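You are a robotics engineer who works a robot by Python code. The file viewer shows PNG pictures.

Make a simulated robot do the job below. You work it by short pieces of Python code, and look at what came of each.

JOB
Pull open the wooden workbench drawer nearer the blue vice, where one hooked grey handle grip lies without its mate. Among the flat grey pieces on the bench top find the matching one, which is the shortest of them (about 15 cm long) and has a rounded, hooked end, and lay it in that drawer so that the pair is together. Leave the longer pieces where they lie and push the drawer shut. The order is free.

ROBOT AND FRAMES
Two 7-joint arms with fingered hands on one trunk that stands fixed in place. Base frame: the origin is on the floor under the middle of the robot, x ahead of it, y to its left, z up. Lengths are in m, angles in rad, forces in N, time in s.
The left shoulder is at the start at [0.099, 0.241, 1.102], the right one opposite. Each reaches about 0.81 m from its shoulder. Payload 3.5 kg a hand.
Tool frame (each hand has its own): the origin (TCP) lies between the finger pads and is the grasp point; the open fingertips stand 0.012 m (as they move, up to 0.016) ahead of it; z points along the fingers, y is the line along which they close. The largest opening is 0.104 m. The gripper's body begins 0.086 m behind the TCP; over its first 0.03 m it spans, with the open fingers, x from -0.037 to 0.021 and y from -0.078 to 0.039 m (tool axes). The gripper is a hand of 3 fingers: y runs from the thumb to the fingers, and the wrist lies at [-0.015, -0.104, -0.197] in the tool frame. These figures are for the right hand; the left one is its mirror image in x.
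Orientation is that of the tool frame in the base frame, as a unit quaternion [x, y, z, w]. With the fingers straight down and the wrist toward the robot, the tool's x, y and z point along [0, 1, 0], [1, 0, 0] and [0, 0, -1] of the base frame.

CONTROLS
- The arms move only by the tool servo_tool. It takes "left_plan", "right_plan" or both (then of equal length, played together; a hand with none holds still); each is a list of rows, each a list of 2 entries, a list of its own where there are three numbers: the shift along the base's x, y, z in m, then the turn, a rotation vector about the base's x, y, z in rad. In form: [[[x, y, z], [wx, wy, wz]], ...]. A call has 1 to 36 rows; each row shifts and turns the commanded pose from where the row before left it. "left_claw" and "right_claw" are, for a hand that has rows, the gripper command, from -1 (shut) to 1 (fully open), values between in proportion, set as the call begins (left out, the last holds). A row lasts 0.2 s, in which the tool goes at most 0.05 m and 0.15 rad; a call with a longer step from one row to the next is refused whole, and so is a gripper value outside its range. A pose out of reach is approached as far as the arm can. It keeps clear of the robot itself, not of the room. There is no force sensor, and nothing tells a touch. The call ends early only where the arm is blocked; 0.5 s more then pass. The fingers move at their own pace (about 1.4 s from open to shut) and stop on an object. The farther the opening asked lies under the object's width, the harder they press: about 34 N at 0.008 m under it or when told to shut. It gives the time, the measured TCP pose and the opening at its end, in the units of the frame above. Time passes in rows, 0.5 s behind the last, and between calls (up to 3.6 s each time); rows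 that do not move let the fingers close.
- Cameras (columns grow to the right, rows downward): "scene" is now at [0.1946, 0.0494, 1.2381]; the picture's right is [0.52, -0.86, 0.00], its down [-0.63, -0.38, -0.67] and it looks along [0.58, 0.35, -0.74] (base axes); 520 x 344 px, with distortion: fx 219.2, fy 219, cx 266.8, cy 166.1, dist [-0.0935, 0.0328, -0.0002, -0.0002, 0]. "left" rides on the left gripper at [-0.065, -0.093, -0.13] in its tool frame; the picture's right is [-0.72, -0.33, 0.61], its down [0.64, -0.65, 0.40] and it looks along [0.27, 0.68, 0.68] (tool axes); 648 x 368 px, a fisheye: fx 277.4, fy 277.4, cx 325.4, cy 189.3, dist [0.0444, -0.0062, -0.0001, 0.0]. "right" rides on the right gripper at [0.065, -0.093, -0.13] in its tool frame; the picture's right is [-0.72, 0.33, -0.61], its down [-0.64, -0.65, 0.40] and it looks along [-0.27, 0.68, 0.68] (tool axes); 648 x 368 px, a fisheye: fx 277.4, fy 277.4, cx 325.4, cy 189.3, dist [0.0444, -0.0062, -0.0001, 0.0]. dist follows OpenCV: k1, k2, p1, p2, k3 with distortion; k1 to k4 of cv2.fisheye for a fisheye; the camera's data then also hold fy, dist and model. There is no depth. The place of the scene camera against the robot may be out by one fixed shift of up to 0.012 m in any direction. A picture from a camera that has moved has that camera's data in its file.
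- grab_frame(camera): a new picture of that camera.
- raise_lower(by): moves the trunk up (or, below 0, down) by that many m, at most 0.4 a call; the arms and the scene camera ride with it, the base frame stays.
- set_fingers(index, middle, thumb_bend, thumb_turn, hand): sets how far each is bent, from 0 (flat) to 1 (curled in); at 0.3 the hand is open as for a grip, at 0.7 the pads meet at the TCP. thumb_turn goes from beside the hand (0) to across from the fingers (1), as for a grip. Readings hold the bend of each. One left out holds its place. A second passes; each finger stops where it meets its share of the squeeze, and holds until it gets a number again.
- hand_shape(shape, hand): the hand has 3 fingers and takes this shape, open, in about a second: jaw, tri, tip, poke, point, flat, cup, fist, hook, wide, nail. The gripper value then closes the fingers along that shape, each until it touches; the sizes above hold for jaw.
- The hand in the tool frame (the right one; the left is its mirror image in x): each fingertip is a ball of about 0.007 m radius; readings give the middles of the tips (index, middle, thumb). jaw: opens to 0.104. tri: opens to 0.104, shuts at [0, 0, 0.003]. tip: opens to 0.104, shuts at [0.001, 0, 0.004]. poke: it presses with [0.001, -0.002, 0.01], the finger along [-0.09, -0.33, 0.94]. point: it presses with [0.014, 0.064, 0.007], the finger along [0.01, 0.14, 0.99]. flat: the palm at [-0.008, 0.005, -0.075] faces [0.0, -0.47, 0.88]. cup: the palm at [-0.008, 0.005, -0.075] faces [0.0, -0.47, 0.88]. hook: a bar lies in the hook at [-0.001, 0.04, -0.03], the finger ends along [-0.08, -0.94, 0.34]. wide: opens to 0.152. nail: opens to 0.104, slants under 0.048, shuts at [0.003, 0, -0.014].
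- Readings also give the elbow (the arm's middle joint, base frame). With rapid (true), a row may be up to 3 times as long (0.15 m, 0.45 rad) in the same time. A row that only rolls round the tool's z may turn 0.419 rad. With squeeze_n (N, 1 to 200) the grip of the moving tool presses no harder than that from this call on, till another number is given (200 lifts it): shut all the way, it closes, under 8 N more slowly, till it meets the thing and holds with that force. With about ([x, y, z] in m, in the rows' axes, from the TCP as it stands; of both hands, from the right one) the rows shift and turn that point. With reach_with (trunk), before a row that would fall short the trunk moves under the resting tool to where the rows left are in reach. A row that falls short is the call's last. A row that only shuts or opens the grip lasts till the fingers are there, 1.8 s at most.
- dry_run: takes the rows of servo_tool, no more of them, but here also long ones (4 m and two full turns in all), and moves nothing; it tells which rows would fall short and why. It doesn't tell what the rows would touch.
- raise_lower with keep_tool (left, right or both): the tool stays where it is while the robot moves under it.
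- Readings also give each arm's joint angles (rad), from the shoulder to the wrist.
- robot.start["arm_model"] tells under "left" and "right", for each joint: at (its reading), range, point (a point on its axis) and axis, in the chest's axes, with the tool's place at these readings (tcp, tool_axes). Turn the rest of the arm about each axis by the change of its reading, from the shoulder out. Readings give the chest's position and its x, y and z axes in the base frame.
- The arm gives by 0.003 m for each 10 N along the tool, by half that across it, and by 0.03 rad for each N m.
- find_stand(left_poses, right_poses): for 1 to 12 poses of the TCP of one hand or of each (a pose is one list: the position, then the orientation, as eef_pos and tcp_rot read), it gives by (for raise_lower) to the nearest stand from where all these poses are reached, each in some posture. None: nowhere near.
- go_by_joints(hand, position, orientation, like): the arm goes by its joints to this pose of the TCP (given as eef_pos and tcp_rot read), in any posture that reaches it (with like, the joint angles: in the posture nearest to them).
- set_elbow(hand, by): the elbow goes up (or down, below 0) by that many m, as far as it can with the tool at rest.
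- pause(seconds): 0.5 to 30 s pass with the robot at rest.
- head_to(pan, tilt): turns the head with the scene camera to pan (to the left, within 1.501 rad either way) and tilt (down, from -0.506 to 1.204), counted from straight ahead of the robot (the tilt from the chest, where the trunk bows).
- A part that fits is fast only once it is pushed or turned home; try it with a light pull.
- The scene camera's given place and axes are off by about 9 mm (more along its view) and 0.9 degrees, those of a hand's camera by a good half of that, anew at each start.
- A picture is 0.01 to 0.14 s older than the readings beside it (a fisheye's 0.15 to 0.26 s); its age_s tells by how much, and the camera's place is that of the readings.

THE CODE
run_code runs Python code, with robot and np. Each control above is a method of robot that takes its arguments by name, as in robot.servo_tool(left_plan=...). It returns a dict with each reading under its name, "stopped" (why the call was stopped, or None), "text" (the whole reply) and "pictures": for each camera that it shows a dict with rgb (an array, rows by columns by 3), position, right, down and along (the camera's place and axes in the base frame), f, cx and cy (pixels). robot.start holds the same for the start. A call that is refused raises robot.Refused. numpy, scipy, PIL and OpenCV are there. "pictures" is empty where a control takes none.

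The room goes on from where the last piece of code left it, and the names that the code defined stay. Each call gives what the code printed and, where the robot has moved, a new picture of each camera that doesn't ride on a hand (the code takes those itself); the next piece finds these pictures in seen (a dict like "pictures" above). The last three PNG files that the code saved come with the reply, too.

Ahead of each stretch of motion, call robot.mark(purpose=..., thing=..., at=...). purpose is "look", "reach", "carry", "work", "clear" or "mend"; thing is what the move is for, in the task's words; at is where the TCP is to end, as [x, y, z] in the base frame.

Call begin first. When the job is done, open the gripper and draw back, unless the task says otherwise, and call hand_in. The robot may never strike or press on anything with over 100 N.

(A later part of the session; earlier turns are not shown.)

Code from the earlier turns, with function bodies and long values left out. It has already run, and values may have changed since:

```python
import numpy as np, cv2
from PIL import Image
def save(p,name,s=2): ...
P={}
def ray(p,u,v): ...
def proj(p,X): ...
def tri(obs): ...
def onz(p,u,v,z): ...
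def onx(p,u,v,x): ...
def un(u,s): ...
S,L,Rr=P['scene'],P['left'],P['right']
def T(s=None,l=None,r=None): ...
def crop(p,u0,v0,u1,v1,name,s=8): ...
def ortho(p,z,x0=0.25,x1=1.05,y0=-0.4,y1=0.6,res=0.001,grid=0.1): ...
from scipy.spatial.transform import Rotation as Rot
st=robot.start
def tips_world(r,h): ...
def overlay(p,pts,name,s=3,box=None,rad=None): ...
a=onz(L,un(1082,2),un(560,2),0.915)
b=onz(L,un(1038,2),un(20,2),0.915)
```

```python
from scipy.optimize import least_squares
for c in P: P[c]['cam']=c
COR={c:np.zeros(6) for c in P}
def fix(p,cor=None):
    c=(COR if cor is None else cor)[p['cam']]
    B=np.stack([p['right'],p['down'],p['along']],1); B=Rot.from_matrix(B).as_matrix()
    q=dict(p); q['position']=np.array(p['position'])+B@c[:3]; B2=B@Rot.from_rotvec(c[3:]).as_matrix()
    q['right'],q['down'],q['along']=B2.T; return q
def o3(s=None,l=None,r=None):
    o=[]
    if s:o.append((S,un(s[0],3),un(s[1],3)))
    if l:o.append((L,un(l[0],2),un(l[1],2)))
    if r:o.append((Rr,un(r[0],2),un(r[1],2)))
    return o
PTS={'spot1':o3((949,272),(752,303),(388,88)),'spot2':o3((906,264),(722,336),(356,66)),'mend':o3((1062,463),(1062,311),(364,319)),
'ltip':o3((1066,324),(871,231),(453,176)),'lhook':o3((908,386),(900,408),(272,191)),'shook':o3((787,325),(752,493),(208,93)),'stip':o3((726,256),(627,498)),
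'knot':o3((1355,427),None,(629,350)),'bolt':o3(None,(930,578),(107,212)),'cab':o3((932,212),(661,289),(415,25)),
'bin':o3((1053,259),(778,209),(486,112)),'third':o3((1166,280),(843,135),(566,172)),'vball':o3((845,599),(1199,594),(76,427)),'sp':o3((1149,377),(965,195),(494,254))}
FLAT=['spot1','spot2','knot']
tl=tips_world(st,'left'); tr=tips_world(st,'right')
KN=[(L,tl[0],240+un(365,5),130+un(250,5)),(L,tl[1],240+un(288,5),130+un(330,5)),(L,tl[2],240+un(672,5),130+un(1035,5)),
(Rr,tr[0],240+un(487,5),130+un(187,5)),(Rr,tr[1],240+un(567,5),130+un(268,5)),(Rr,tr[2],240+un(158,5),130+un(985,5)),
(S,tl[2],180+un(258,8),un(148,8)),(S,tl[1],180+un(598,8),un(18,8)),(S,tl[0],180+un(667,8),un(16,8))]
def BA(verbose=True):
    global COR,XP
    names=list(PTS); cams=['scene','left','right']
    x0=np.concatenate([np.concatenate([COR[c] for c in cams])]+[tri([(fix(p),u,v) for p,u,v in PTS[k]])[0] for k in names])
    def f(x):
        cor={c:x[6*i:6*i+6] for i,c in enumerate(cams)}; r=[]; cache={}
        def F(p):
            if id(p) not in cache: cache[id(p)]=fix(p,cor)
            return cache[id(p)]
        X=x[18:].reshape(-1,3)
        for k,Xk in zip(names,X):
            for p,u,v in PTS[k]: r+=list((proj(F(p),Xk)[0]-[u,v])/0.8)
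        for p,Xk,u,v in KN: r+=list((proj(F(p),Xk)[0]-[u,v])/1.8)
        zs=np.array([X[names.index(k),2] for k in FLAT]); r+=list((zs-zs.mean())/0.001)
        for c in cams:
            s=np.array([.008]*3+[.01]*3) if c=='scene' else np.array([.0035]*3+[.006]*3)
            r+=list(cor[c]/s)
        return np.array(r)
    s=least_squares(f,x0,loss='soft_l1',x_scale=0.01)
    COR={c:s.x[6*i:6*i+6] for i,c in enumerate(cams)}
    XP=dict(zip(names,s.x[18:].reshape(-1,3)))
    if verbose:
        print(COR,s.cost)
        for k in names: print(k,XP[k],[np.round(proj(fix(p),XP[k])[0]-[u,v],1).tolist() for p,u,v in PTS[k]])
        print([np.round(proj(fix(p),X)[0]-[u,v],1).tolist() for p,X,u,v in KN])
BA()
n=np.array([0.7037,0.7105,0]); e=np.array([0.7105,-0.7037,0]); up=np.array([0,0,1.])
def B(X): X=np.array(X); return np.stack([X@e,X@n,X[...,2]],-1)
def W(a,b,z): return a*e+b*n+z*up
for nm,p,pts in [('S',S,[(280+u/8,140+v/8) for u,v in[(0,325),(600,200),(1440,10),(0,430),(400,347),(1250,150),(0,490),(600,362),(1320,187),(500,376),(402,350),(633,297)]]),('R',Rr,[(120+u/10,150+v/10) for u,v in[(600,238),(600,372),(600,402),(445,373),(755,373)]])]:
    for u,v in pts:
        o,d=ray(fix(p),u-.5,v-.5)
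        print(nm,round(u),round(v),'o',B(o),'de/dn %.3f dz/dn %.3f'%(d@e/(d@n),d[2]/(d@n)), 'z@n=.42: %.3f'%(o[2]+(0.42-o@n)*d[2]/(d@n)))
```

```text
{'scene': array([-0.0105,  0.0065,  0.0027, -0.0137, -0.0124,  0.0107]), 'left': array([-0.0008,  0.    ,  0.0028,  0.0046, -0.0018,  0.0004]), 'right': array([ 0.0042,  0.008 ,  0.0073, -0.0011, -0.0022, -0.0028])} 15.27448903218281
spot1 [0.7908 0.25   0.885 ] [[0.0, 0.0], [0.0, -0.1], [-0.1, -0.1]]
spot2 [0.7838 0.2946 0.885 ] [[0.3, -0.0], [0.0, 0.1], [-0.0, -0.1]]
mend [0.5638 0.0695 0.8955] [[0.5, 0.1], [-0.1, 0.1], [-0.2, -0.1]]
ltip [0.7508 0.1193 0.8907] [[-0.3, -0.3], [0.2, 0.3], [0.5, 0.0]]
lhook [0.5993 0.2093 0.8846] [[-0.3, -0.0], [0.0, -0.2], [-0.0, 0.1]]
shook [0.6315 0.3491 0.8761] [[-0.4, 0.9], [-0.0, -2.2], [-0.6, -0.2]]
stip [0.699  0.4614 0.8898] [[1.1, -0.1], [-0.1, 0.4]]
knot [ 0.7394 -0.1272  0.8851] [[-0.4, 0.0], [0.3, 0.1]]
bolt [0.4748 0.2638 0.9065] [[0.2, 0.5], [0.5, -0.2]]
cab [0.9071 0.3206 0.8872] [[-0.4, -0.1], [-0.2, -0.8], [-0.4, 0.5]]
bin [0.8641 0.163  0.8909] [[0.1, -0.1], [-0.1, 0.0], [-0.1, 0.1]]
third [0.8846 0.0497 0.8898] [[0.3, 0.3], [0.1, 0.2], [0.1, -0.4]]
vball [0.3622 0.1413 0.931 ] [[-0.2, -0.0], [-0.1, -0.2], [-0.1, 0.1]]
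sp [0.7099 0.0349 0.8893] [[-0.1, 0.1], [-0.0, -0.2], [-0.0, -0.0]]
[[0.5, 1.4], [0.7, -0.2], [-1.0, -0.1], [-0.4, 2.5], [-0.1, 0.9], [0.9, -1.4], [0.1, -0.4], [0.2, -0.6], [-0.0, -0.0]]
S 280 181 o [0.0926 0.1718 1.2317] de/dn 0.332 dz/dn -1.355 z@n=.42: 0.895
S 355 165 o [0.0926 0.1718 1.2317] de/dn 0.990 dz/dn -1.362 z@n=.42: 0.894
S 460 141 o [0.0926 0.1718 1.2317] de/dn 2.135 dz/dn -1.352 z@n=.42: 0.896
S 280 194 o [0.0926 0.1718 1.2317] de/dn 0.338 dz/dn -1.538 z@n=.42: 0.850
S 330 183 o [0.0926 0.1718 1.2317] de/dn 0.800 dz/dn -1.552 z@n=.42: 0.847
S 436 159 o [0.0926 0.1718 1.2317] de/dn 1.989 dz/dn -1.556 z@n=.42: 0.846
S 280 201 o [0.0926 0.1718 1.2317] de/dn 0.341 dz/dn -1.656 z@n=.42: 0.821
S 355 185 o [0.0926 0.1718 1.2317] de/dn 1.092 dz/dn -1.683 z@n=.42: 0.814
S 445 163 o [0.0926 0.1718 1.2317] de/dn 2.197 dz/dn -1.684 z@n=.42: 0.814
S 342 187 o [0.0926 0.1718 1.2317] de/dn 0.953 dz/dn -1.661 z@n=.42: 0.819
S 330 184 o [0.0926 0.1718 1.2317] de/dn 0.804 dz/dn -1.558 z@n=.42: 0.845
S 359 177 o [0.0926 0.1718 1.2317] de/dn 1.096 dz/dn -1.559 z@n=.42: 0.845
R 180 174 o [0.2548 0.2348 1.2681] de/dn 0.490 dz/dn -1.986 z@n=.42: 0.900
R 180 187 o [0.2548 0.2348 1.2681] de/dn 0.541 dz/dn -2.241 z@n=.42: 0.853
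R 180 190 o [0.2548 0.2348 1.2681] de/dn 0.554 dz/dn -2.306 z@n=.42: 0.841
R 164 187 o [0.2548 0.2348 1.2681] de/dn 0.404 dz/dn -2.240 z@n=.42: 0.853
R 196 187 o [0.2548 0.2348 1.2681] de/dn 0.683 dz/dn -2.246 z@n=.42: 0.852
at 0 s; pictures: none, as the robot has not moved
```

```python
AM=st['arm_model']
def chest(r):
    return np.array(r['chest position']),Rot.from_matrix(np.array(r['chest axes']).T).as_matrix()
def FK(h,q,r,full=False):
    m=AM[h]; R=np.eye(3); t=np.zeros(3); pts=[]
    for i in range(7):
        a=np.array(m['axis'][i]); a/=np.linalg.norm(a); p=np.array(m['point'][i])
        pts.append(R@p+t)
        Ri=Rot.from_rotvec(a*(q[i]-m['at'][i])).as_matrix()
        t=t+R@(p-Ri@p); R=R@Ri
    cp,cR=chest(r)
    pos=cp+cR@(R@np.array(m['tcp'])+t); Rt=cR@R@Rot.from_matrix(np.array(m['tool_axes']).T).as_matrix()
    if full: return pos,Rt,np.array(pts)@cR.T+cp
    return pos,Rt
def IK(h,pos,Rt,q0,r,w=0.01):
    rg=np.array(AM[h]['range']); q0=np.clip(np.array(q0,float),rg[:,0]+1e-3,rg[:,1]-1e-3)
    def f(q):
        p,R=FK(h,q,r); return np.concatenate([(p-pos)*10,Rot.from_matrix(R@Rt.T).as_rotvec()*2,w*(q-q0)])
    s=least_squares(f,q0,bounds=(rg[:,0],rg[:,1])); return s.x,np.linalg.norm(s.fun[:6])
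print(FK('right',st['right_joint angles'],st,True))
def Rhook(t=0.):   # t>0: fingers tilt upward
    z=n*np.cos(t)+up*np.sin(t); y=-up*np.cos(t)+n*np.sin(t); return np.stack([np.cross(y,z),y,z],1)
rng=np.random.default_rng(0)
for t in (0,0.3):
  for nn in (0.48,0.30):
    sols=[]
    for k in range(14):
        rg=np.array(AM['right']['range']); q0=rg[:,0]+rng.random(7)*(rg[:,1]-rg[:,0]); q0[:4]=[0.5,0.5,-0.5,1.5]
        q,err=IK('right',W(0.37,nn,0.78),Rhook(t),q0,st)
        if err<0.01: sols.append(q)
    print(t,nn)
    for q in sols[:5]: print('  ',q.round(2),FK('right',q,st,True)[2][3])
print(robot.find_stand(right_poses=[list(W(0.37,nn,0.78))+list(Rot.from_matrix(Rhook(0.15)).as_quat()) for nn in (0.48,0.28)]))
```

```text
(array([ 0.436 , -0.0686,  1.1443]), array([[ 0.0009,  1.    , -0.0016],
       [ 1.    , -0.0009, -0.0009],
       [-0.0009, -0.0016, -1.    ]]), array([[ 0.0981, -0.1734,  1.1021],
       [ 0.0981, -0.2404,  1.1021],
       [ 0.1758, -0.2753,  1.1325],
       [ 0.3615, -0.3333,  1.2193],
       [ 0.3686, -0.2541,  1.2687],
       [ 0.3318, -0.0834,  1.3416],
       [ 0.3648, -0.0835,  1.2977]]))
0 0.48
   [ 0.52 -0.16 -0.47  1.54 -2.86  0.99 -0.34] [ 0.2102 -0.1792  0.8274]
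   [ 0.76  0.13 -0.89  1.54  0.38 -0.86 -3.  ] [ 0.2675 -0.2574  0.8515]
   [ 0.61 -0.03 -0.64  1.54  0.33 -0.94  3.  ] [ 0.2324 -0.2152  0.8317]
   [ 0.71  0.09 -0.82  1.54 -2.77  0.88  0.06] [ 0.2579 -0.2473  0.8448]
   [ 1.34  0.29 -1.7   1.54  0.34 -0.61 -2.1 ] [ 0.3632 -0.3008  0.9684]
0 0.3
   [ 1.7   0.6  -2.37  2.18  2.86  0.82  1.85] [ 0.3548 -0.3948  1.057 ]
   [ 0.36  0.61 -0.78  2.18  0.36 -0.88 -2.92] [ 0.1544 -0.3959  0.8483]
   [ 0.03  0.04 -0.26  2.18  0.44 -1.17  2.6 ] [ 0.066  -0.2438  0.8008]
   [ 0.67  0.77 -1.16  2.18  0.22 -0.79 -2.52] [ 0.2099 -0.4317  0.8955]
   [ 0.09  0.24 -0.4   2.18  0.44 -1.07  2.83] [ 0.086  -0.2999  0.8053]
0.3 0.48
   [ 0.66  0.16 -0.9   1.45 -2.85  0.39  0.15] [ 0.2415 -0.2655  0.8364]
   [ 0.67  0.16 -0.91  1.45 -2.86  0.39  0.18] [ 0.2435 -0.2673  0.8377]
   [ 0.67  0.16 -0.91  1.45 -2.86  0.39  0.18] [ 0.2436 -0.2674  0.8377]
   [ 0.95  0.29 -1.35  1.45 -0.22 -0.38 -2.05] [ 0.3004 -0.3011  0.8849]
   [ 0.36 -0.34 -0.19  1.45  0.6  -0.7   2.16] [ 0.1646 -0.1339  0.8264]
0.3 0.3
   [ 0.07  0.43 -0.53  2.03  0.6  -0.47  2.8 ] [ 0.0797 -0.3529  0.8214]
   [-0.03  0.21 -0.32  2.03  0.79 -0.64  2.42] [ 0.0486 -0.294   0.808 ]
   [ 0.5   0.77 -1.12  2.03  2.79  0.39  0.99] [ 0.1743 -0.4308  0.8791]
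   [ 0.46  0.75 -1.07  2.03  2.86  0.37  0.9 ] [ 0.1667 -0.4275  0.8739]
   [-0.02  0.24 -0.35  2.03 -2.37  0.61 -0.67] [ 0.0524 -0.3035  0.8093]
{'stopped': None, 'text': 'by: 0.0', 'by': 0.0, 'pictures': {}}
at 0 s; pictures: scene
```

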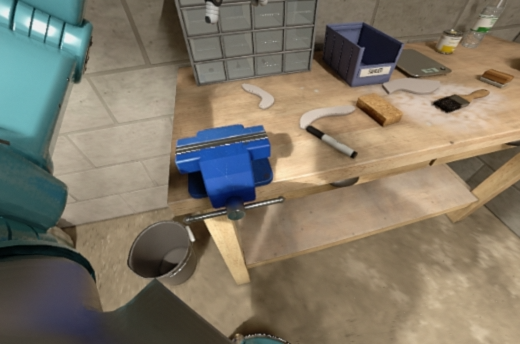

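```python
def pose(r,h): return np.array(r[h+'_eef_pos']),Rot.from_quat(r[h+'_tcp_rot']).as_matrix()
def rows_from(poses):
    rows=[]
    for (p0,R0),(p1,R1) in zip(poses[:-1],poses[1:]):
        rows.append([(p1-p0).tolist(),Rot.from_matrix(R1@R0.T).as_rotvec().tolist()])
    return rows
def resample(dense,dp=0.045,da=0.14,ease=True):
    c=[0]
    for (p0,R0),(p1,R1) in zip(dense[:-1],dense[1:]):
        c.append(c[-1]+max(np.linalg.norm(p1-p0)/dp,Rot.from_matrix(R1@R0.T).magnitude()/da,1e-9))
    c=np.array(c); N=max(1,int(np.ceil(c[-1]))); out=[]
    for s in np.linspace(0,c[-1],N+1):
        i=min(np.searchsorted(c,s,side='right')-1,len(c)-2); f=(s-c[i])/(c[i+1]-c[i])
        (p0,R0),(p1,R1)=dense[i],dense[i+1]
        out.append((p0+f*(p1-p0),Rot.from_rotvec(f*Rot.from_matrix(R1@R0.T).as_rotvec()).as_matrix()@R0))
    return out
p0,R0=pose(st,'right'); q0=np.array(st['right_joint angles'])
t=0.2
Rg=Rhook(t); ppre=W(0.37,0.33,0.745); pg=W(0.37,0.48,0.78)
print('geodesic',Rot.from_matrix(Rg@R0.T).as_rotvec(),Rot.from_matrix(Rg@R0.T).magnitude())
for name,qs in [('A',[0.1,0.2,-0.4,2.0,0.5,-0.7,2.6]),('B',[0.7,0.7,-1.2,2.0,0.1,-0.6,-2.3])]:
    q1,err=IK('right',ppre,Rg,qs,st); q2,err2=IK('right',pg,Rg,q1,st)
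    print(name,q1.round(2),q2.round(2),err,err2,FK('right',q1,st,True)[2][3],FK('right',q2,st,True)[2][3])
    dense=[FK('right',q0+(q1-q0)*s,st) for s in np.linspace(0,1,41)]
    print(np.array([B(d[0]) for d in dense[::4]]))
    dense[0]=(p0,R0)
    ps=resample(dense,0.09,0.28)+[(W(0.37,0.48,0.745),Rg),(pg,Rg),(W(0.37,0.27,0.78),Rg)]
    print(len(ps)); print(robot.dry_run(right_plan=rows_from(ps))['text'])
ps=[(p0,R0),(ppre,Rg),(W(0.37,0.48,0.745),Rg),(pg,Rg),(W(0.37,0.27,0.78),Rg)]
print(robot.dry_run(right_plan=rows_from(ps)))
```

```text
geodesic [ 1.9518  0.814  -1.5959] 2.6493645625827034
A [ 0.08  0.21 -0.43  1.9   0.62 -0.64  2.6 ] [ 0.46 -0.12 -0.47  1.5   0.43 -0.7   2.66] 2.2697888506415272e-05 4.231817693652406e-05 [ 0.0829 -0.2912  0.8038] [ 0.1924 -0.19    0.8186]
[[0.358  0.2581 1.1443]
 [0.3394 0.3005 1.1064]
 [0.3216 0.3365 1.074 ]
 [0.3084 0.3665 1.0457]
 [0.3026 0.3906 1.0185]
 [0.3053 0.4081 0.989 ]
 [0.3156 0.4174 0.954 ]
 [0.331  0.4163 0.9113]
 [0.3478 0.4024 0.8607]
 [0.362  0.374  0.804 ]
 [0.37   0.33   0.745 ]]
14
every row is in reach
right fingertips at the last pose, as now bent (base frame): [[0.468, -0.062, 0.723], [0.456, -0.049, 0.722], [0.446, -0.075, 0.837]]
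B [ 0.57  0.66 -1.16  1.9  -0.13 -0.44 -2.34] [ 0.93  0.29 -1.27  1.5   0.11 -0.49 -2.42] 4.519409562914931e-05 6.239823141723076e-05 [ 0.196  -0.4038  0.8665] [ 0.2977 -0.299   0.8819]
[[0.358  0.2581 1.1443]
 [0.3798 0.2915 1.1044]
 [0.4058 0.3208 1.0614]
 [0.4335 0.3455 1.0163]
 [0.4595 0.3645 0.9707]
 [0.48   0.3772 0.9266]
 [0.4904 0.3834 0.8854]
 [0.4868 0.3827 0.8474]
 [0.466  0.3747 0.8119]
 [0.4267 0.3579 0.778 ]
 [0.37   0.33   0.745 ]]
18
every row is in reach
right fingertips at the last pose, as now bent (base frame): [[0.468, -0.062, 0.723], [0.456, -0.049, 0.722], [0.446, -0.075, 0.837]]
{'stopped': None, 'text': 'every row is in reach\nright fingertips at the last pose, as now bent (base frame): [[0.467, -0.062, 0.723], [0.456, -0.049, 0.722], [0.446, -0.075, 0.837]]', 'every row is in reach': '', 'right fingertips at the last pose, as now bent (base frame)': [[0.467, -0.062, 0.723], [0.456, -0.049, 0.722], [0.446, -0.075, 0.837]], 'pictures': {}}
at 0 s; pictures: scene
```

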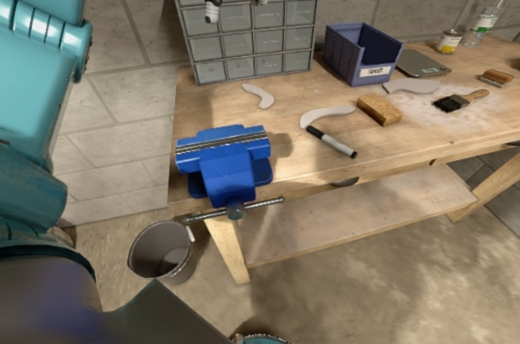

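```python
def interp(a,b,dp=0.045,da=0.14): return resample([a,b],dp,da)
ps=interp((p0,R0),(ppre,Rg))
print(len(ps))
for p,R in ps[::2]:
    print(B(p),'wrist',B(p+R@[-0.015,-0.104,-0.197]),'cam',B(p+R@[0.065,-0.093,-0.13]),'fing',B(p+R@[0,0.074,0.0]))
```

```text
20
[0.3588 0.2586 1.1452] wrist [0.2954 0.1748 1.3422] cam [0.2469 0.2394 1.2752] fing [0.4113 0.3107 1.1452]
[0.3599 0.2661 1.1031] wrist [0.3227 0.1737 1.3029] cam [0.2741 0.2516 1.2521] fing [0.4198 0.309  1.0955]
[0.3611 0.2737 1.0609] wrist [0.3482 0.1684 1.2574] cam [0.3049 0.2577 1.2233] fing [0.4249 0.3072 1.0439]
[0.3623 0.2812 1.0188] wrist [0.3699 0.1598 1.2061] cam [0.337  0.2578 1.1879] fing [0.4264 0.3058 0.9911]
[0.3635 0.2887 0.9767] wrist [0.3862 0.1492 1.1496] cam [0.3681 0.2525 1.1453] fing [0.4242 0.3056 0.9379]
[0.3647 0.2962 0.9346] wrist [0.3961 0.138  1.089 ] cam [0.3958 0.2427 1.0957] fing [0.4186 0.3073 0.8851]
[0.3659 0.3037 0.8924] wrist [0.3988 0.1277 1.0258] cam [0.4181 0.2299 1.0394] fing [0.4101 0.3112 0.8336]
[0.367  0.3112 0.8503] wrist [0.3942 0.1196 0.9616] cam [0.4333 0.2156 0.9777] fing [0.3996 0.3176 0.7842]
[0.3682 0.3187 0.8082] wrist [0.3827 0.1149 0.8981] cam [0.4404 0.2014 0.9121] fing [0.3878 0.3266 0.7373]
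[0.3694 0.3262 0.7661] wrist [0.3654 0.1146 0.837 ] cam [0.4389 0.1891 0.8444] fing [0.3758 0.3381 0.6933]
at 0 s; pictures: none, as the robot has not moved
```

```python
def show(r,h):
    print('stopped',r['stopped'])
    print(h,'pos',r[h+'_eef_pos'],'B',B(np.array(r[h+'_eef_pos'])),'rot',r[h+'_tcp_rot'],'gap',r.get(h+'_finger_gap'),'bend',r.get(h+'_bend'))
    print(' tips',r.get(h+'_fingertips'),'q',r.get(h+'_joint angles'),'elbow',r.get(h+'_elbow'),'chest',r.get('chest position'))
def grab(c):
    p=robot.grab_frame(camera=c)['pictures'][c]; p['cam']=c; return p
CMD={'right':pose(st,'right'),'left':pose(st,'left')}
def run(h,poses,**kw):
    global last
    rows=rows_from(poses)
    last=robot.servo_tool(**{h+'_plan':rows},**kw); CMD[h]=poses[-1]; show(last,h); return last
robot.mark(purpose='reach',thing='handle of the drawer nearer the blue vice',at=ppre.tolist())
r=robot.hand_shape(shape='hook',hand='right'); show(r,'right')
r1=run('right',ps)
R1=grab('right'); S1=grab('scene'); save(R1,'a.png',2); save(S1,'b.png',3)
print(r1['text'])
```

```text
stopped None
right pos [0.437, -0.0686, 1.1451] B [0.3588 0.2588 1.1451] rot [0.707, 0.707, 0.0, 0.0] gap 0.0401 bend [0.58, 0.51, 0.76, 0.18]
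 tips [[0.0077, 0.0344, -0.0159], [-0.0107, 0.0377, -0.0102], [0.0479, 0.0494, -0.0418]] q [2.166, 0.396, -1.086, 1.967, 1.47, -2.011, 1.487] elbow [0.3636, -0.3327, 1.2185] chest [0.0786, 0.0001, 1.1065]
stopped None
right pos [0.4965, -0.0261, 0.7439] B [0.3711 0.3308 0.7439] rot [-0.586, 0.24, -0.296, 0.715] gap 0.0401 bend [0.59, 0.52, 0.76, 0.13]
 tips [[0.0087, 0.0334, -0.0166], [-0.0092, 0.0367, -0.0097], [0.049, 0.0487, -0.0419]] q [0.215, 0.412, -0.658, 1.902, 0.438, -0.511, 3.004] elbow [0.1168, -0.3454, 0.8188] chest [0.0787, -0.0, 1.1062]
clock: 6.0
left_eef_pos: [0.4883, 0.2889, 1.1578]
left_tcp_rot: [0.707, 0.707, 0.0, 0.0]
left_finger_gap: 0.1036
left_shape: jaw
left_bend: [0.3, 0.3, 0.3, 0.97]
left_fingertips: [[-0.0066, 0.0579, 0.0031], [0.0104, 0.0588, 0.0041], [-0.0004, -0.0588, 0.0018]]
left_joint angles: [1.911, 0.916, -0.764, 1.894, 1.37, -2.011, 0.803]
left_elbow: [0.2976, 0.4679, 1.143]
right_eef_pos: [0.4965, -0.0261, 0.7439]
right_tcp_rot: [-0.586, 0.24, -0.296, 0.715]
right_finger_gap: 0.0401
right_shape: hook
right_bend: [0.59, 0.52, 0.76, 0.13]
right_fingertips: [[0.0087, 0.0334, -0.0166], [-0.0092, 0.0367, -0.0097], [0.049, 0.0487, -0.0419]]
right_joint angles: [0.215, 0.412, -0.658, 1.902, 0.438, -0.511, 3.004]
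right_elbow: [0.1168, -0.3454, 0.8188]
right joints allow a turn about the tool's z of: [0.524, -0.698]
trunk travel left (down, up): [-0.2, 0.554]
chest position: [0.0787, -0.0, 1.1062]
chest axes: [[0.9751, 0.0, -0.2217], [0.0, 1.0, 0.0001], [0.2217, -0.0001, 0.9751]]
head pan, tilt: [0.543, 0.833]
at 6 s; pictures: scene, a.png, b.png
```

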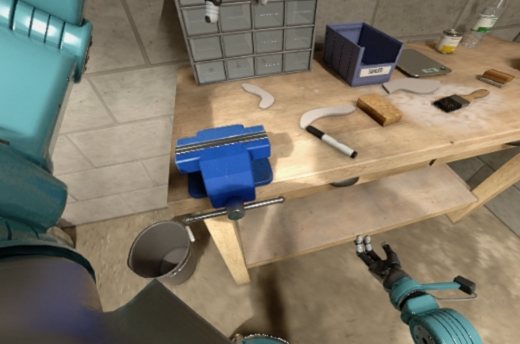

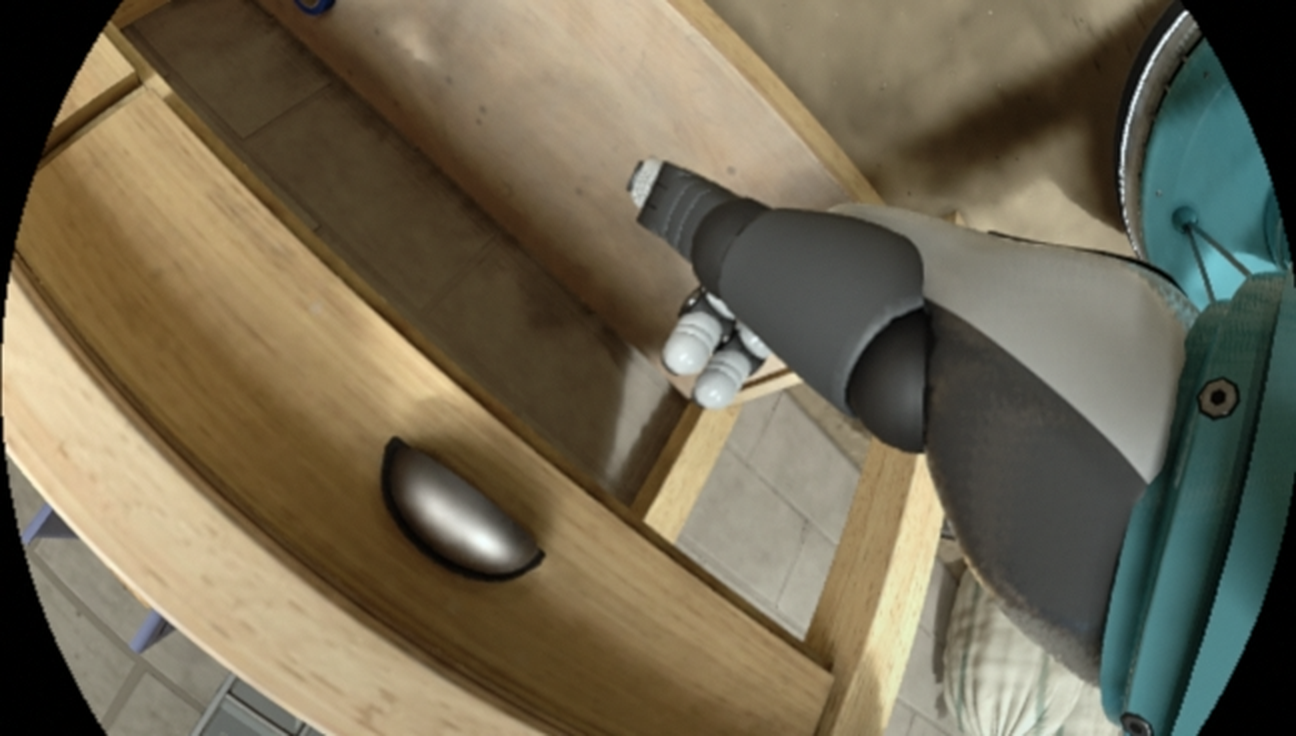

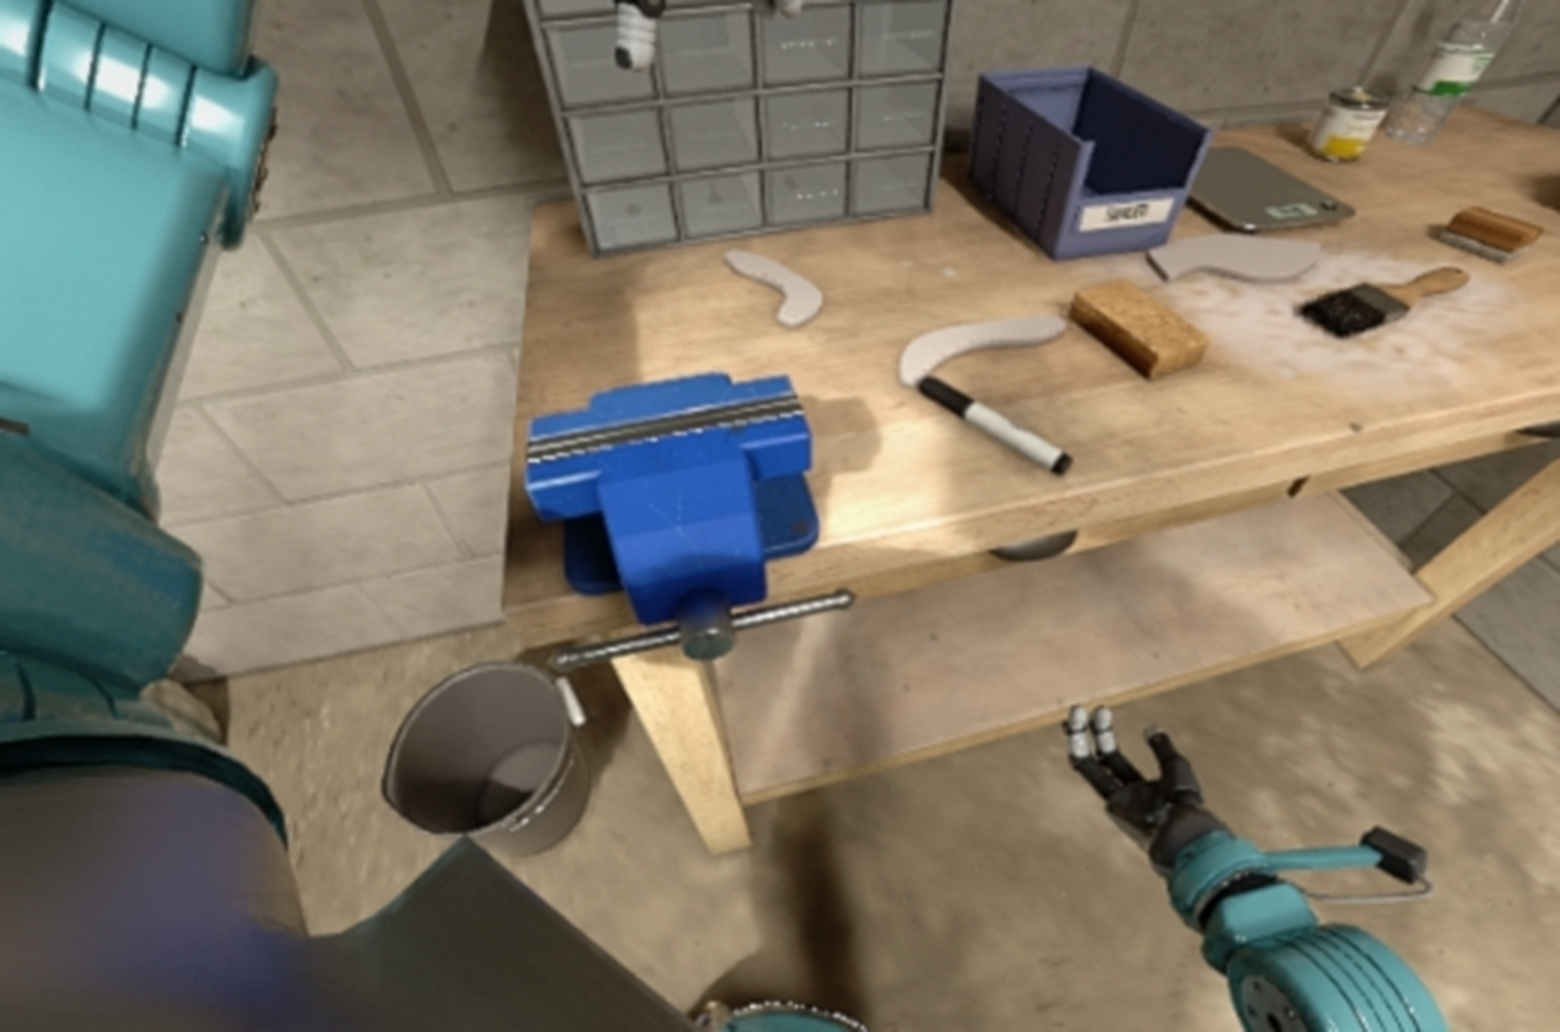

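```python
def gcrop(p,u0,v0,u1,v1,name,s=8,pts=None,step=10):
    im=cv2.resize(p['rgb'][v0:v1,u0:u1],None,fx=s,fy=s,interpolation=cv2.INTER_CUBIC)
    if pts is not None:
        for uv in proj(fix(p),pts):
            cv2.circle(im,(int(round((uv[0]-u0+.5)*s-.5)),int(round((uv[1]-v0+.5)*s-.5))),3,(255,0,0),-1)
    Image.fromarray(im).save(name)
tr1=tips_world(r1,'right')
gcrop(R1,170,130,400,310,'a.png',6,tr1)
gcrop(S1,290,150,450,280,'b.png',8,tr1)
def facemap(p,nn,e0=0.0,e1=0.8,z0=0.6,z1=0.95,res=0.0006,grid=0.05):
    es=np.arange(e0,e1,res); zs=np.arange(z1,z0,-res); Z,E=np.meshgrid(zs,es,indexing='ij')
    pts=E.reshape(-1,1)*e+nn*n+Z.reshape(-1,1)*up
    uv=proj(fix(p),pts).astype(np.float32).reshape(Z.shape+(2,))
    im=cv2.remap(p['rgb'],uv[...,0],uv[...,1],cv2.INTER_CUBIC).copy()
    for z in np.arange(np.ceil(z0/grid)*grid,z1,grid):
        r=int(round((z1-z)/res)); cv2.line(im,(0,r),(im.shape[1],r),(0,255,0),1); cv2.putText(im,'%.2f'%z,(2,r-2),0,0.45,(255,0,0),1)
    for y in np.arange(np.ceil(e0/grid)*grid,e1,grid):
        c=int(round((y-e0)/res)); cv2.line(im,(c,0),(c,im.shape[0]),(0,255,0),1); cv2.putText(im,'%.2f'%y,(c+2,12),0,0.45,(255,0,0),1)
    return im
Image.fromarray(np.vstack([facemap(R1,0.48),facemap(S1,0.48)])).save('c.png')
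```

```text
at 6 s; pictures: a.png, b.png, c.png
```

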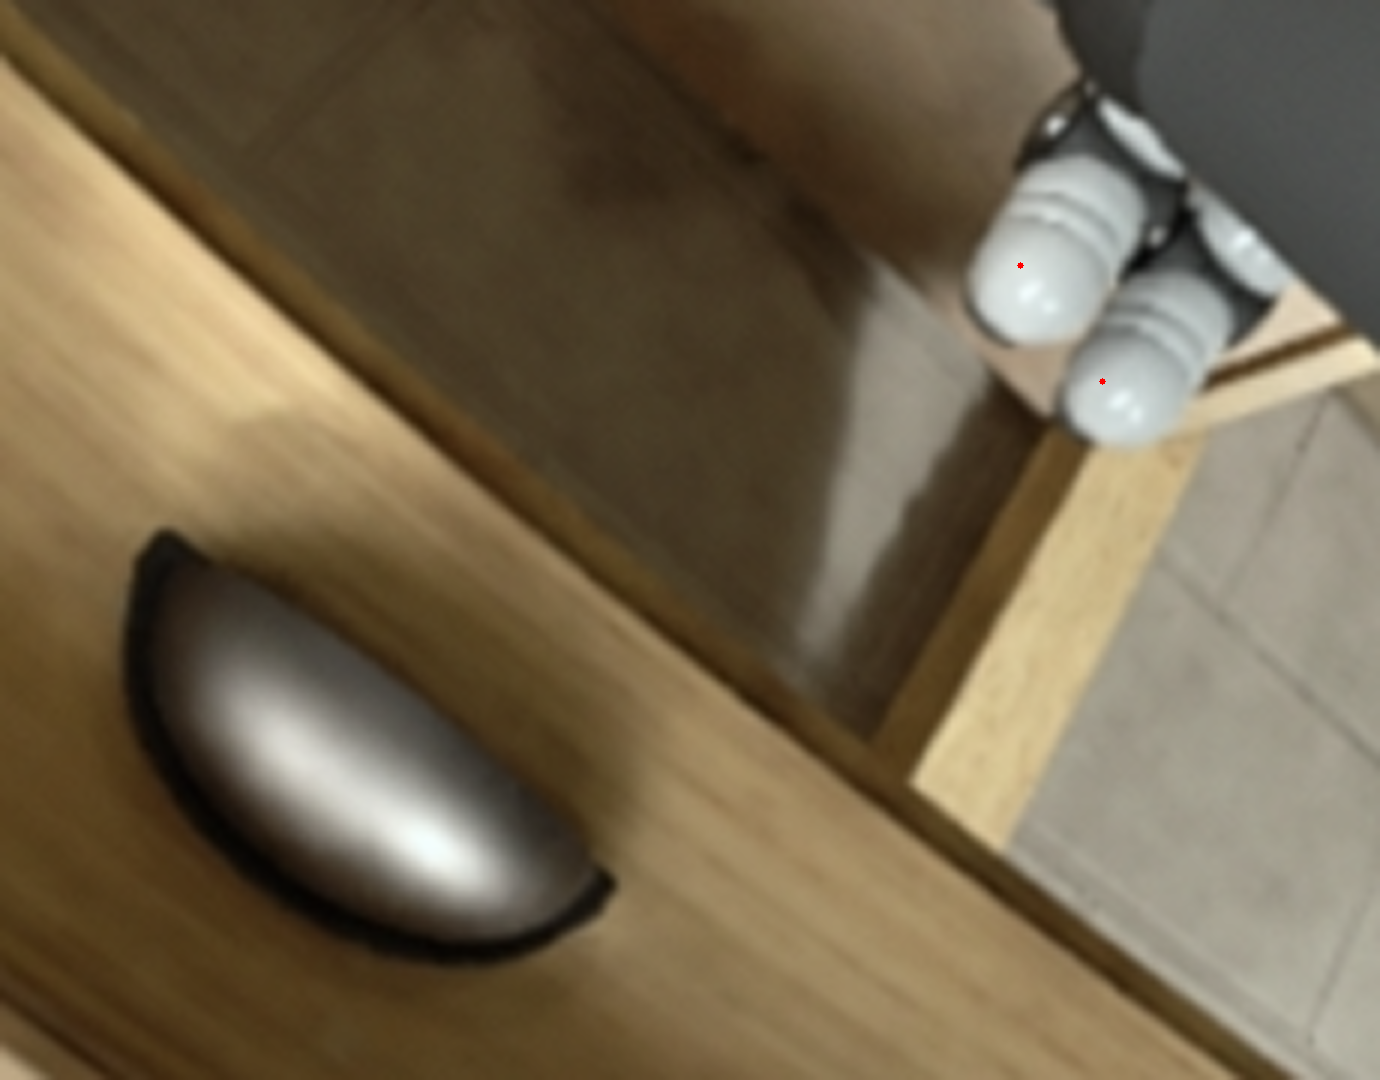

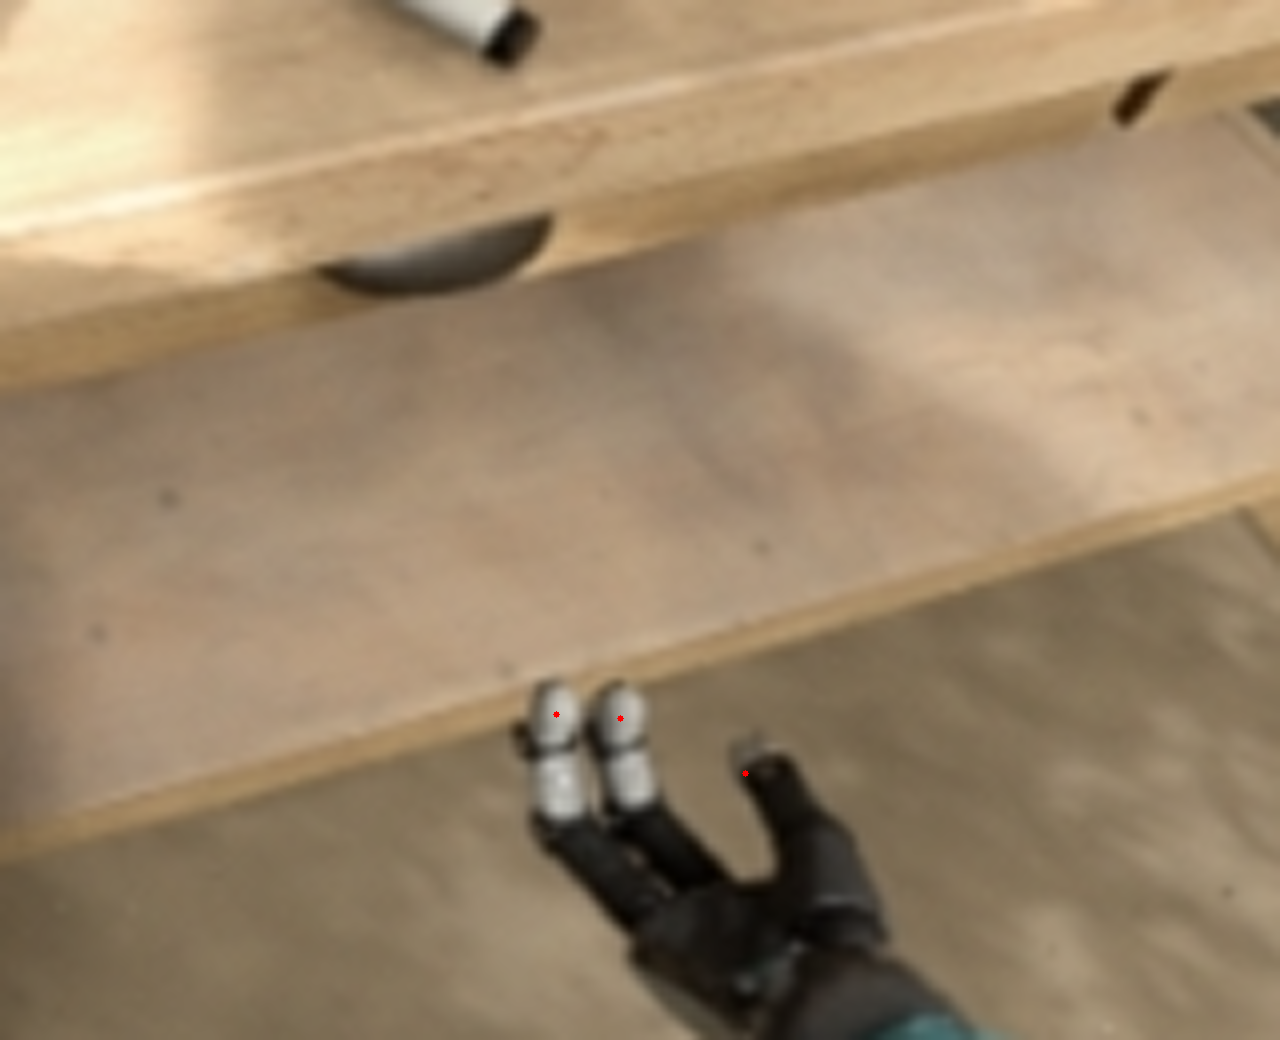

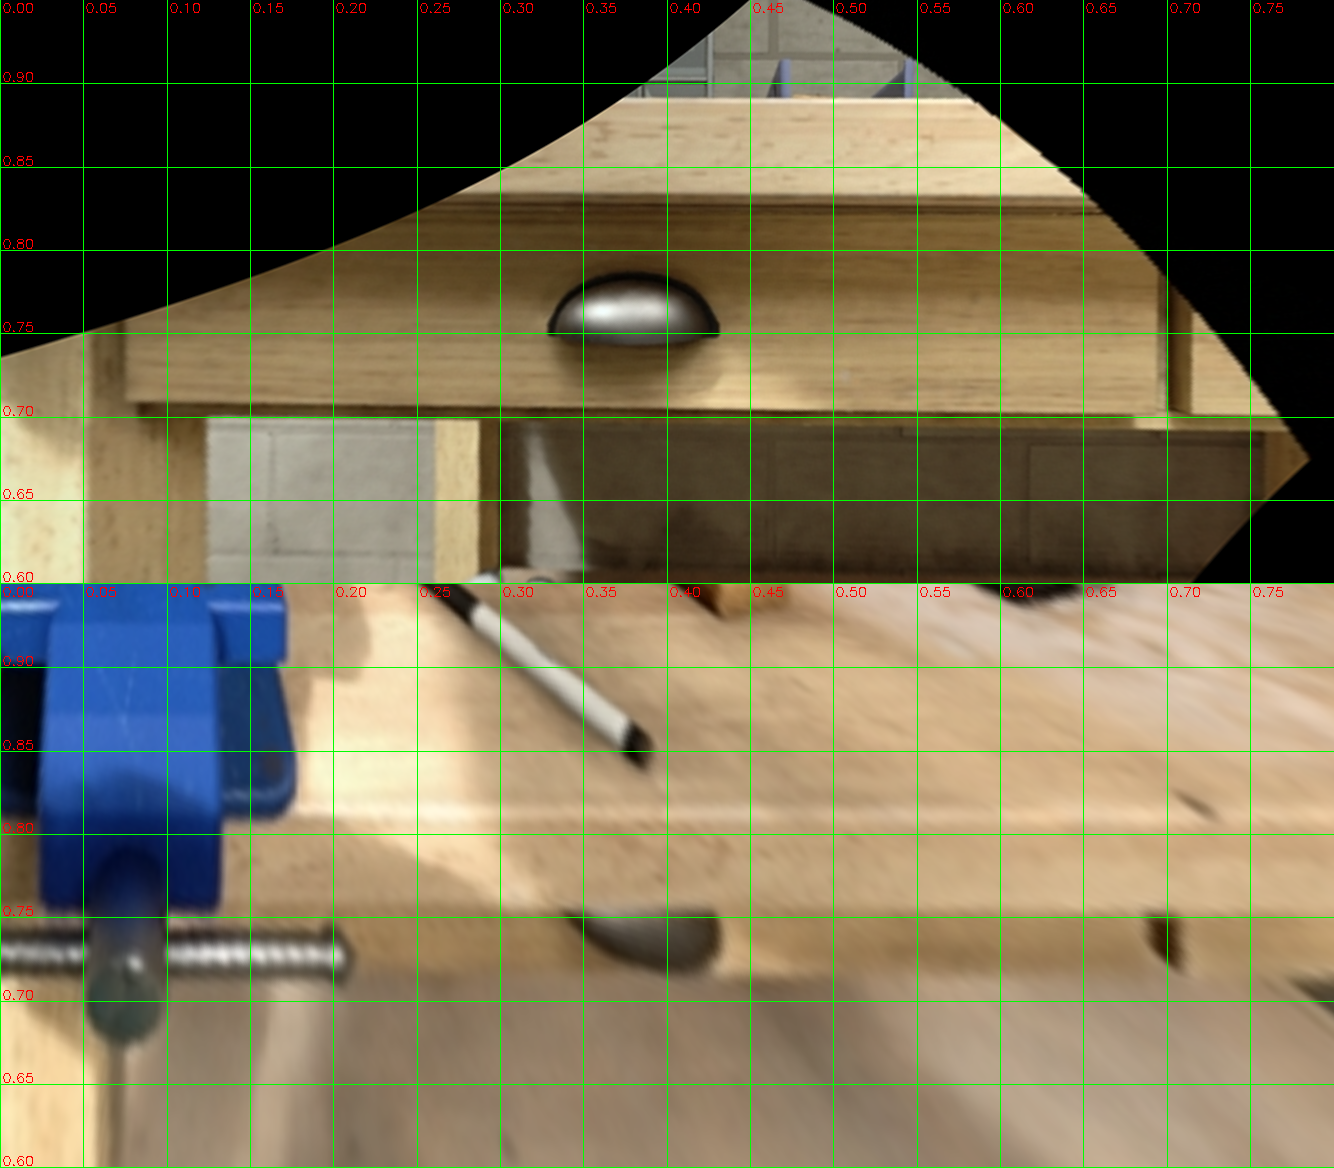

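```python
KN+= [(R1,tr1[0],170+un(1035,6),130+un(279,6)),(R1,tr1[1],170+un(1125,6),130+un(388,6)),
      (S1,tr1[0],290+un(621,8),150+un(712,8)),(S1,tr1[1],290+un(555,8),150+un(707,8))]
PTS['shelfA']=[(S1,290+un(168,8),150+un(497,8))]
del PTS['shelfA']
PTS['drcorner']=[(S1,290+un(1118,8),150+un(122,8)),(R1,un(146,2),un(86,2))]
del PTS['shook']
BA()
def lineX(items):
    # intersect rays in the n-z plane
    A=[];b=[]
    for p,u,v in items:
        o,d=ray(fix(p),u,v); s=d[2]/(d@n); A.append([-s,1]); b.append(o[2]-s*(o@n))
    return np.linalg.lstsq(np.array(A),np.array(b),rcond=None)[0]
print('lip',lineX([(S1,290+un(440,8),150+un(294,8)),(R1,170+un(400,6),130+un(678,6)),(Rr,120+un(600,10),150+un(402,10))]))
print('drawer bottom',lineX([(S1,290+un(600,8),150+un(262,8)),(R1,170+un(500,6),130+un(498,6))]))
print('slab bottom',lineX([(S1,290+un(600,8),150+un(203,8)),(R1,un(300,2),un(575,2)),(Rr,120+un(600,10),150+un(372,10))]))
print('slab top',lineX([(S1,290+un(600,8),150+un(97,8)),(R1,un(200,2),un(650,2)),(Rr,120+un(600,10),150+un(238,10))]))
def Rh(t,yaw): return Rot.from_rotvec([0,0,yaw]).as_matrix()@Rhook(t)
qn=r1['right_joint angles']
for t,yaw in[(0.2,0),(0.2,0.3),(0.3,0.3),(0.3,0.15),(0.35,0.3)]:
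    Rg=Rh(t,yaw); tp=np.array(r1['right_fingertips'])@Rg.T
    print(t,yaw,B(tp).round(4).tolist())
    q=qn
    for nn in(0.40,0.48,0.38,0.28):
        q,err=IK('right',W(0.379,nn,0.79),Rg,q,r1); print('   ',nn,q.round(2),round(err,4),FK('right',q,r1,True)[2][3])
    print(robot.dry_run(right_plan=rows_from([CMD['right'],(W(0.379,0.43,0.765),Rg),(W(0.379,0.48,0.765),Rg),(W(0.379,0.48,0.795),Rg),(W(0.379,0.26,0.795),Rg)]))['text'].split('\n')[0])
```

```text
{'scene': array([-0.0085,  0.0057,  0.0023, -0.0157, -0.0191,  0.013 ]), 'left': array([-0.0007, -0.0008,  0.0024, -0.0016, -0.0026,  0.0013]), 'right': array([ 0.0037,  0.007 ,  0.0069, -0.0028, -0.0042, -0.0049])} 17.560447486447956
spot1 [0.7908 0.2521 0.8826] [[0.0, 0.2], [-0.0, -0.1], [-0.1, -0.1]]
spot2 [0.7838 0.2968 0.8826] [[0.2, 0.2], [-0.0, 0.1], [-0.0, -0.1]]
mend [0.563  0.0705 0.8947] [[0.5, 0.1], [-0.1, 0.2], [-0.1, -0.1]]
ltip [0.7505 0.1209 0.8888] [[-0.3, -0.3], [0.2, 0.3], [0.4, 0.1]]
lhook [0.5981 0.2105 0.8839] [[-0.3, 0.0], [0.0, -0.2], [-0.0, 0.0]]
stip [0.6965 0.4627 0.8904] [[0.9, -0.1], [-0.1, 0.4]]
knot [ 0.7398 -0.126   0.8826] [[-0.1, -0.1], [0.1, 0.1]]
bolt [0.4735 0.2647 0.9064] [[0.2, 0.4], [0.5, -0.2]]
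cab [0.9073 0.3232 0.8846] [[-0.4, -0.0], [-0.2, -0.9], [-0.4, 0.5]]
bin [0.8645 0.165  0.8882] [[0.2, -0.1], [-0.1, -0.0], [-0.1, 0.1]]
third [0.8856 0.0515 0.8865] [[0.4, 0.2], [0.0, 0.2], [-0.1, -0.3]]
vball [0.3613 0.1417 0.9319] [[-0.3, -0.1], [0.0, -0.2], [-0.0, 0.1]]
sp [0.7098 0.0363 0.8873] [[-0.1, 0.1], [-0.0, -0.2], [-0.1, 0.0]]
drcorner [ 0.8552 -0.1497  0.6991] [[-2.3, 0.1], [-0.4, -0.2]]
[[0.6, 0.9], [0.9, -0.7], [-1.0, -0.7], [0.8, 3.4], [1.1, 1.8], [2.4, -0.6], [-0.2, 0.1], [0.0, -0.5], [-0.2, -0.0], [-1.1, -1.2], [-2.5, -0.2], [0.9, 0.5], [1.1, 0.6]]
lip [0.46   0.7486]
drawer bottom [0.4855 0.7032]
slab bottom [0.4302 0.8293]
slab top [0.4306 0.8795]
0.2 0 [[0.0087, -0.0096, -0.036], [-0.0092, -0.0022, -0.0379], [0.049, -0.0314, -0.0561]]
    0.4 [ 0.4   0.24 -0.64  1.83  0.43 -0.69  3.  ] 0.0 [ 0.1719 -0.2953  0.813 ]
    0.48 [ 0.59  0.05 -0.68  1.52  0.42 -0.65  2.98] 0.0 [ 0.2259 -0.2383  0.827 ]
    0.38 [ 0.35  0.29 -0.63  1.89  0.44 -0.69  3.  ] 0.0 [ 0.1577 -0.3093  0.8128]
    0.28 [ 0.09  0.54 -0.53  2.16  0.51 -0.61  3.  ] 0.0 [ 0.0862 -0.3826  0.8345]
every row is in reach
0.2 0.3 [[0.0112, -0.0066, -0.036], [-0.0081, -0.0048, -0.0379], [0.0561, -0.0155, -0.0561]]
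    0.4 [ 0.59  0.4  -0.74  1.69  1.08 -0.67  2.54] 0.0002 [ 0.2207 -0.3408  0.8434]
    0.48 [ 0.77  0.19 -0.78  1.37  1.11 -0.65  2.46] 0.0 [ 0.2714 -0.2771  0.8559]
    0.38 [ 0.54  0.45 -0.72  1.76  1.09 -0.67  2.54] 0.0 [ 0.2064 -0.3546  0.8428]
    0.28 [ 0.3   0.74 -0.63  2.02  1.2  -0.57  2.5 ] 0.0 [ 0.1401 -0.4303  0.8693]
every row is in reach
0.3 0.3 [[0.0101, -0.0031, -0.0368], [-0.0093, -0.0012, -0.0379], [0.0544, -0.01, -0.0589]]
    0.4 [ 0.53  0.36 -0.67  1.64  1.24 -0.61  2.31] 0.0003 [ 0.2062 -0.3297  0.8331]
    0.48 [ 0.71  0.15 -0.71  1.31  1.27 -0.6   2.22] 0.0001 [ 0.2591 -0.267   0.8464]
    0.38 [ 0.48  0.4  -0.65  1.7   1.24 -0.61  2.31] 0.0 [ 0.1914 -0.3427  0.8322]
    0.28 [ 0.22  0.65 -0.53  1.96  1.4  -0.56  2.21] 0.0 [ 0.1209 -0.4122  0.8532]
every row is in reach
0.3 0.15 [[0.0095, -0.0046, -0.0368], [-0.0093, 0.0002, -0.0379], [0.0523, -0.018, -0.0589]]
    0.4 [ 0.55  0.42 -0.84  1.72  0.8  -0.42  2.85] 0.0001 [ 0.2083 -0.3452  0.8396]
    0.48 [ 0.74  0.22 -0.9   1.41  0.87 -0.39  2.78] 0.0001 [ 0.2621 -0.2849  0.8508]
    0.38 [ 0.5   0.47 -0.81  1.79  0.81 -0.42  2.84] 0.0001 [ 0.1939 -0.359   0.8399]
    0.28 [ 0.28  0.76 -0.76  2.04  0.84 -0.3   2.86] 0.0 [ 0.1321 -0.4348  0.8718]
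every row is in reach
0.35 0.3 [[0.0095, -0.0014, -0.0371], [-0.0098, 0.0006, -0.0378], [0.0535, -0.0072, -0.0601]]
    0.4 [ 0.48  0.31 -0.6   1.61  1.31 -0.63  2.17] 0.0003 [ 0.1956 -0.3161  0.825 ]
    0.48 [ 0.67  0.11 -0.63  1.28  1.34 -0.61  2.07] 0.0001 [ 0.2505 -0.2555  0.8403]
    0.38 [ 0.43  0.35 -0.57  1.67  1.32 -0.63  2.17] 0.0 [ 0.1804 -0.3285  0.8238]
    0.28 [ 0.16  0.57 -0.44  1.93  1.48 -0.62  2.06] 0.0 [ 0.1064 -0.3918  0.8394]
every row is in reach
at 6 s; pictures: scene
```

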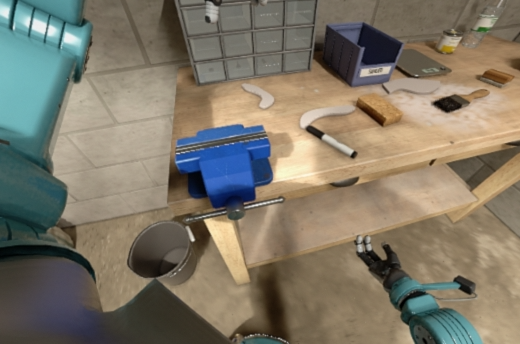

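```python
Rg=Rh(0.25,0.28)
pa=W(0.378,0.445,0.768)
robot.mark(purpose='reach',thing='handle of the drawer nearer the blue vice',at=W(0.378,0.478,0.795).tolist())
r2=run('right',interp(CMD['right'],(pa,Rg),0.03,0.1))
R2=grab('right'); S2=grab('scene'); tr2=tips_world(r2,'right'); print(B(tr2))
save(R2,'a.png',2)
gcrop(R2,200,110,430,320,'b.png',6,tr2)
gcrop(S2,290,150,450,280,'c.png',8,tr2)
```

```text
stopped None
right pos [0.5824, 0.052, 0.7671] B [0.3772 0.4468 0.7671] rot [-0.593, 0.152, -0.197, 0.766] gap 0.0401 bend [0.59, 0.52, 0.76, 0.13]
 tips [[0.0087, 0.0334, -0.0166], [-0.0092, 0.0367, -0.0097], [0.049, 0.0487, -0.0419]] q [0.665, 0.271, -0.801, 1.436, 1.194, -0.532, 2.37] elbow [0.2426, -0.3017, 0.842] chest [0.0786, 0.0001, 1.106]
[[0.3877 0.4418 0.7306]
 [0.3684 0.4441 0.7291]
 [0.4321 0.433  0.7095]]
at 7 s; pictures: scene, a.png, b.png, c.png
```

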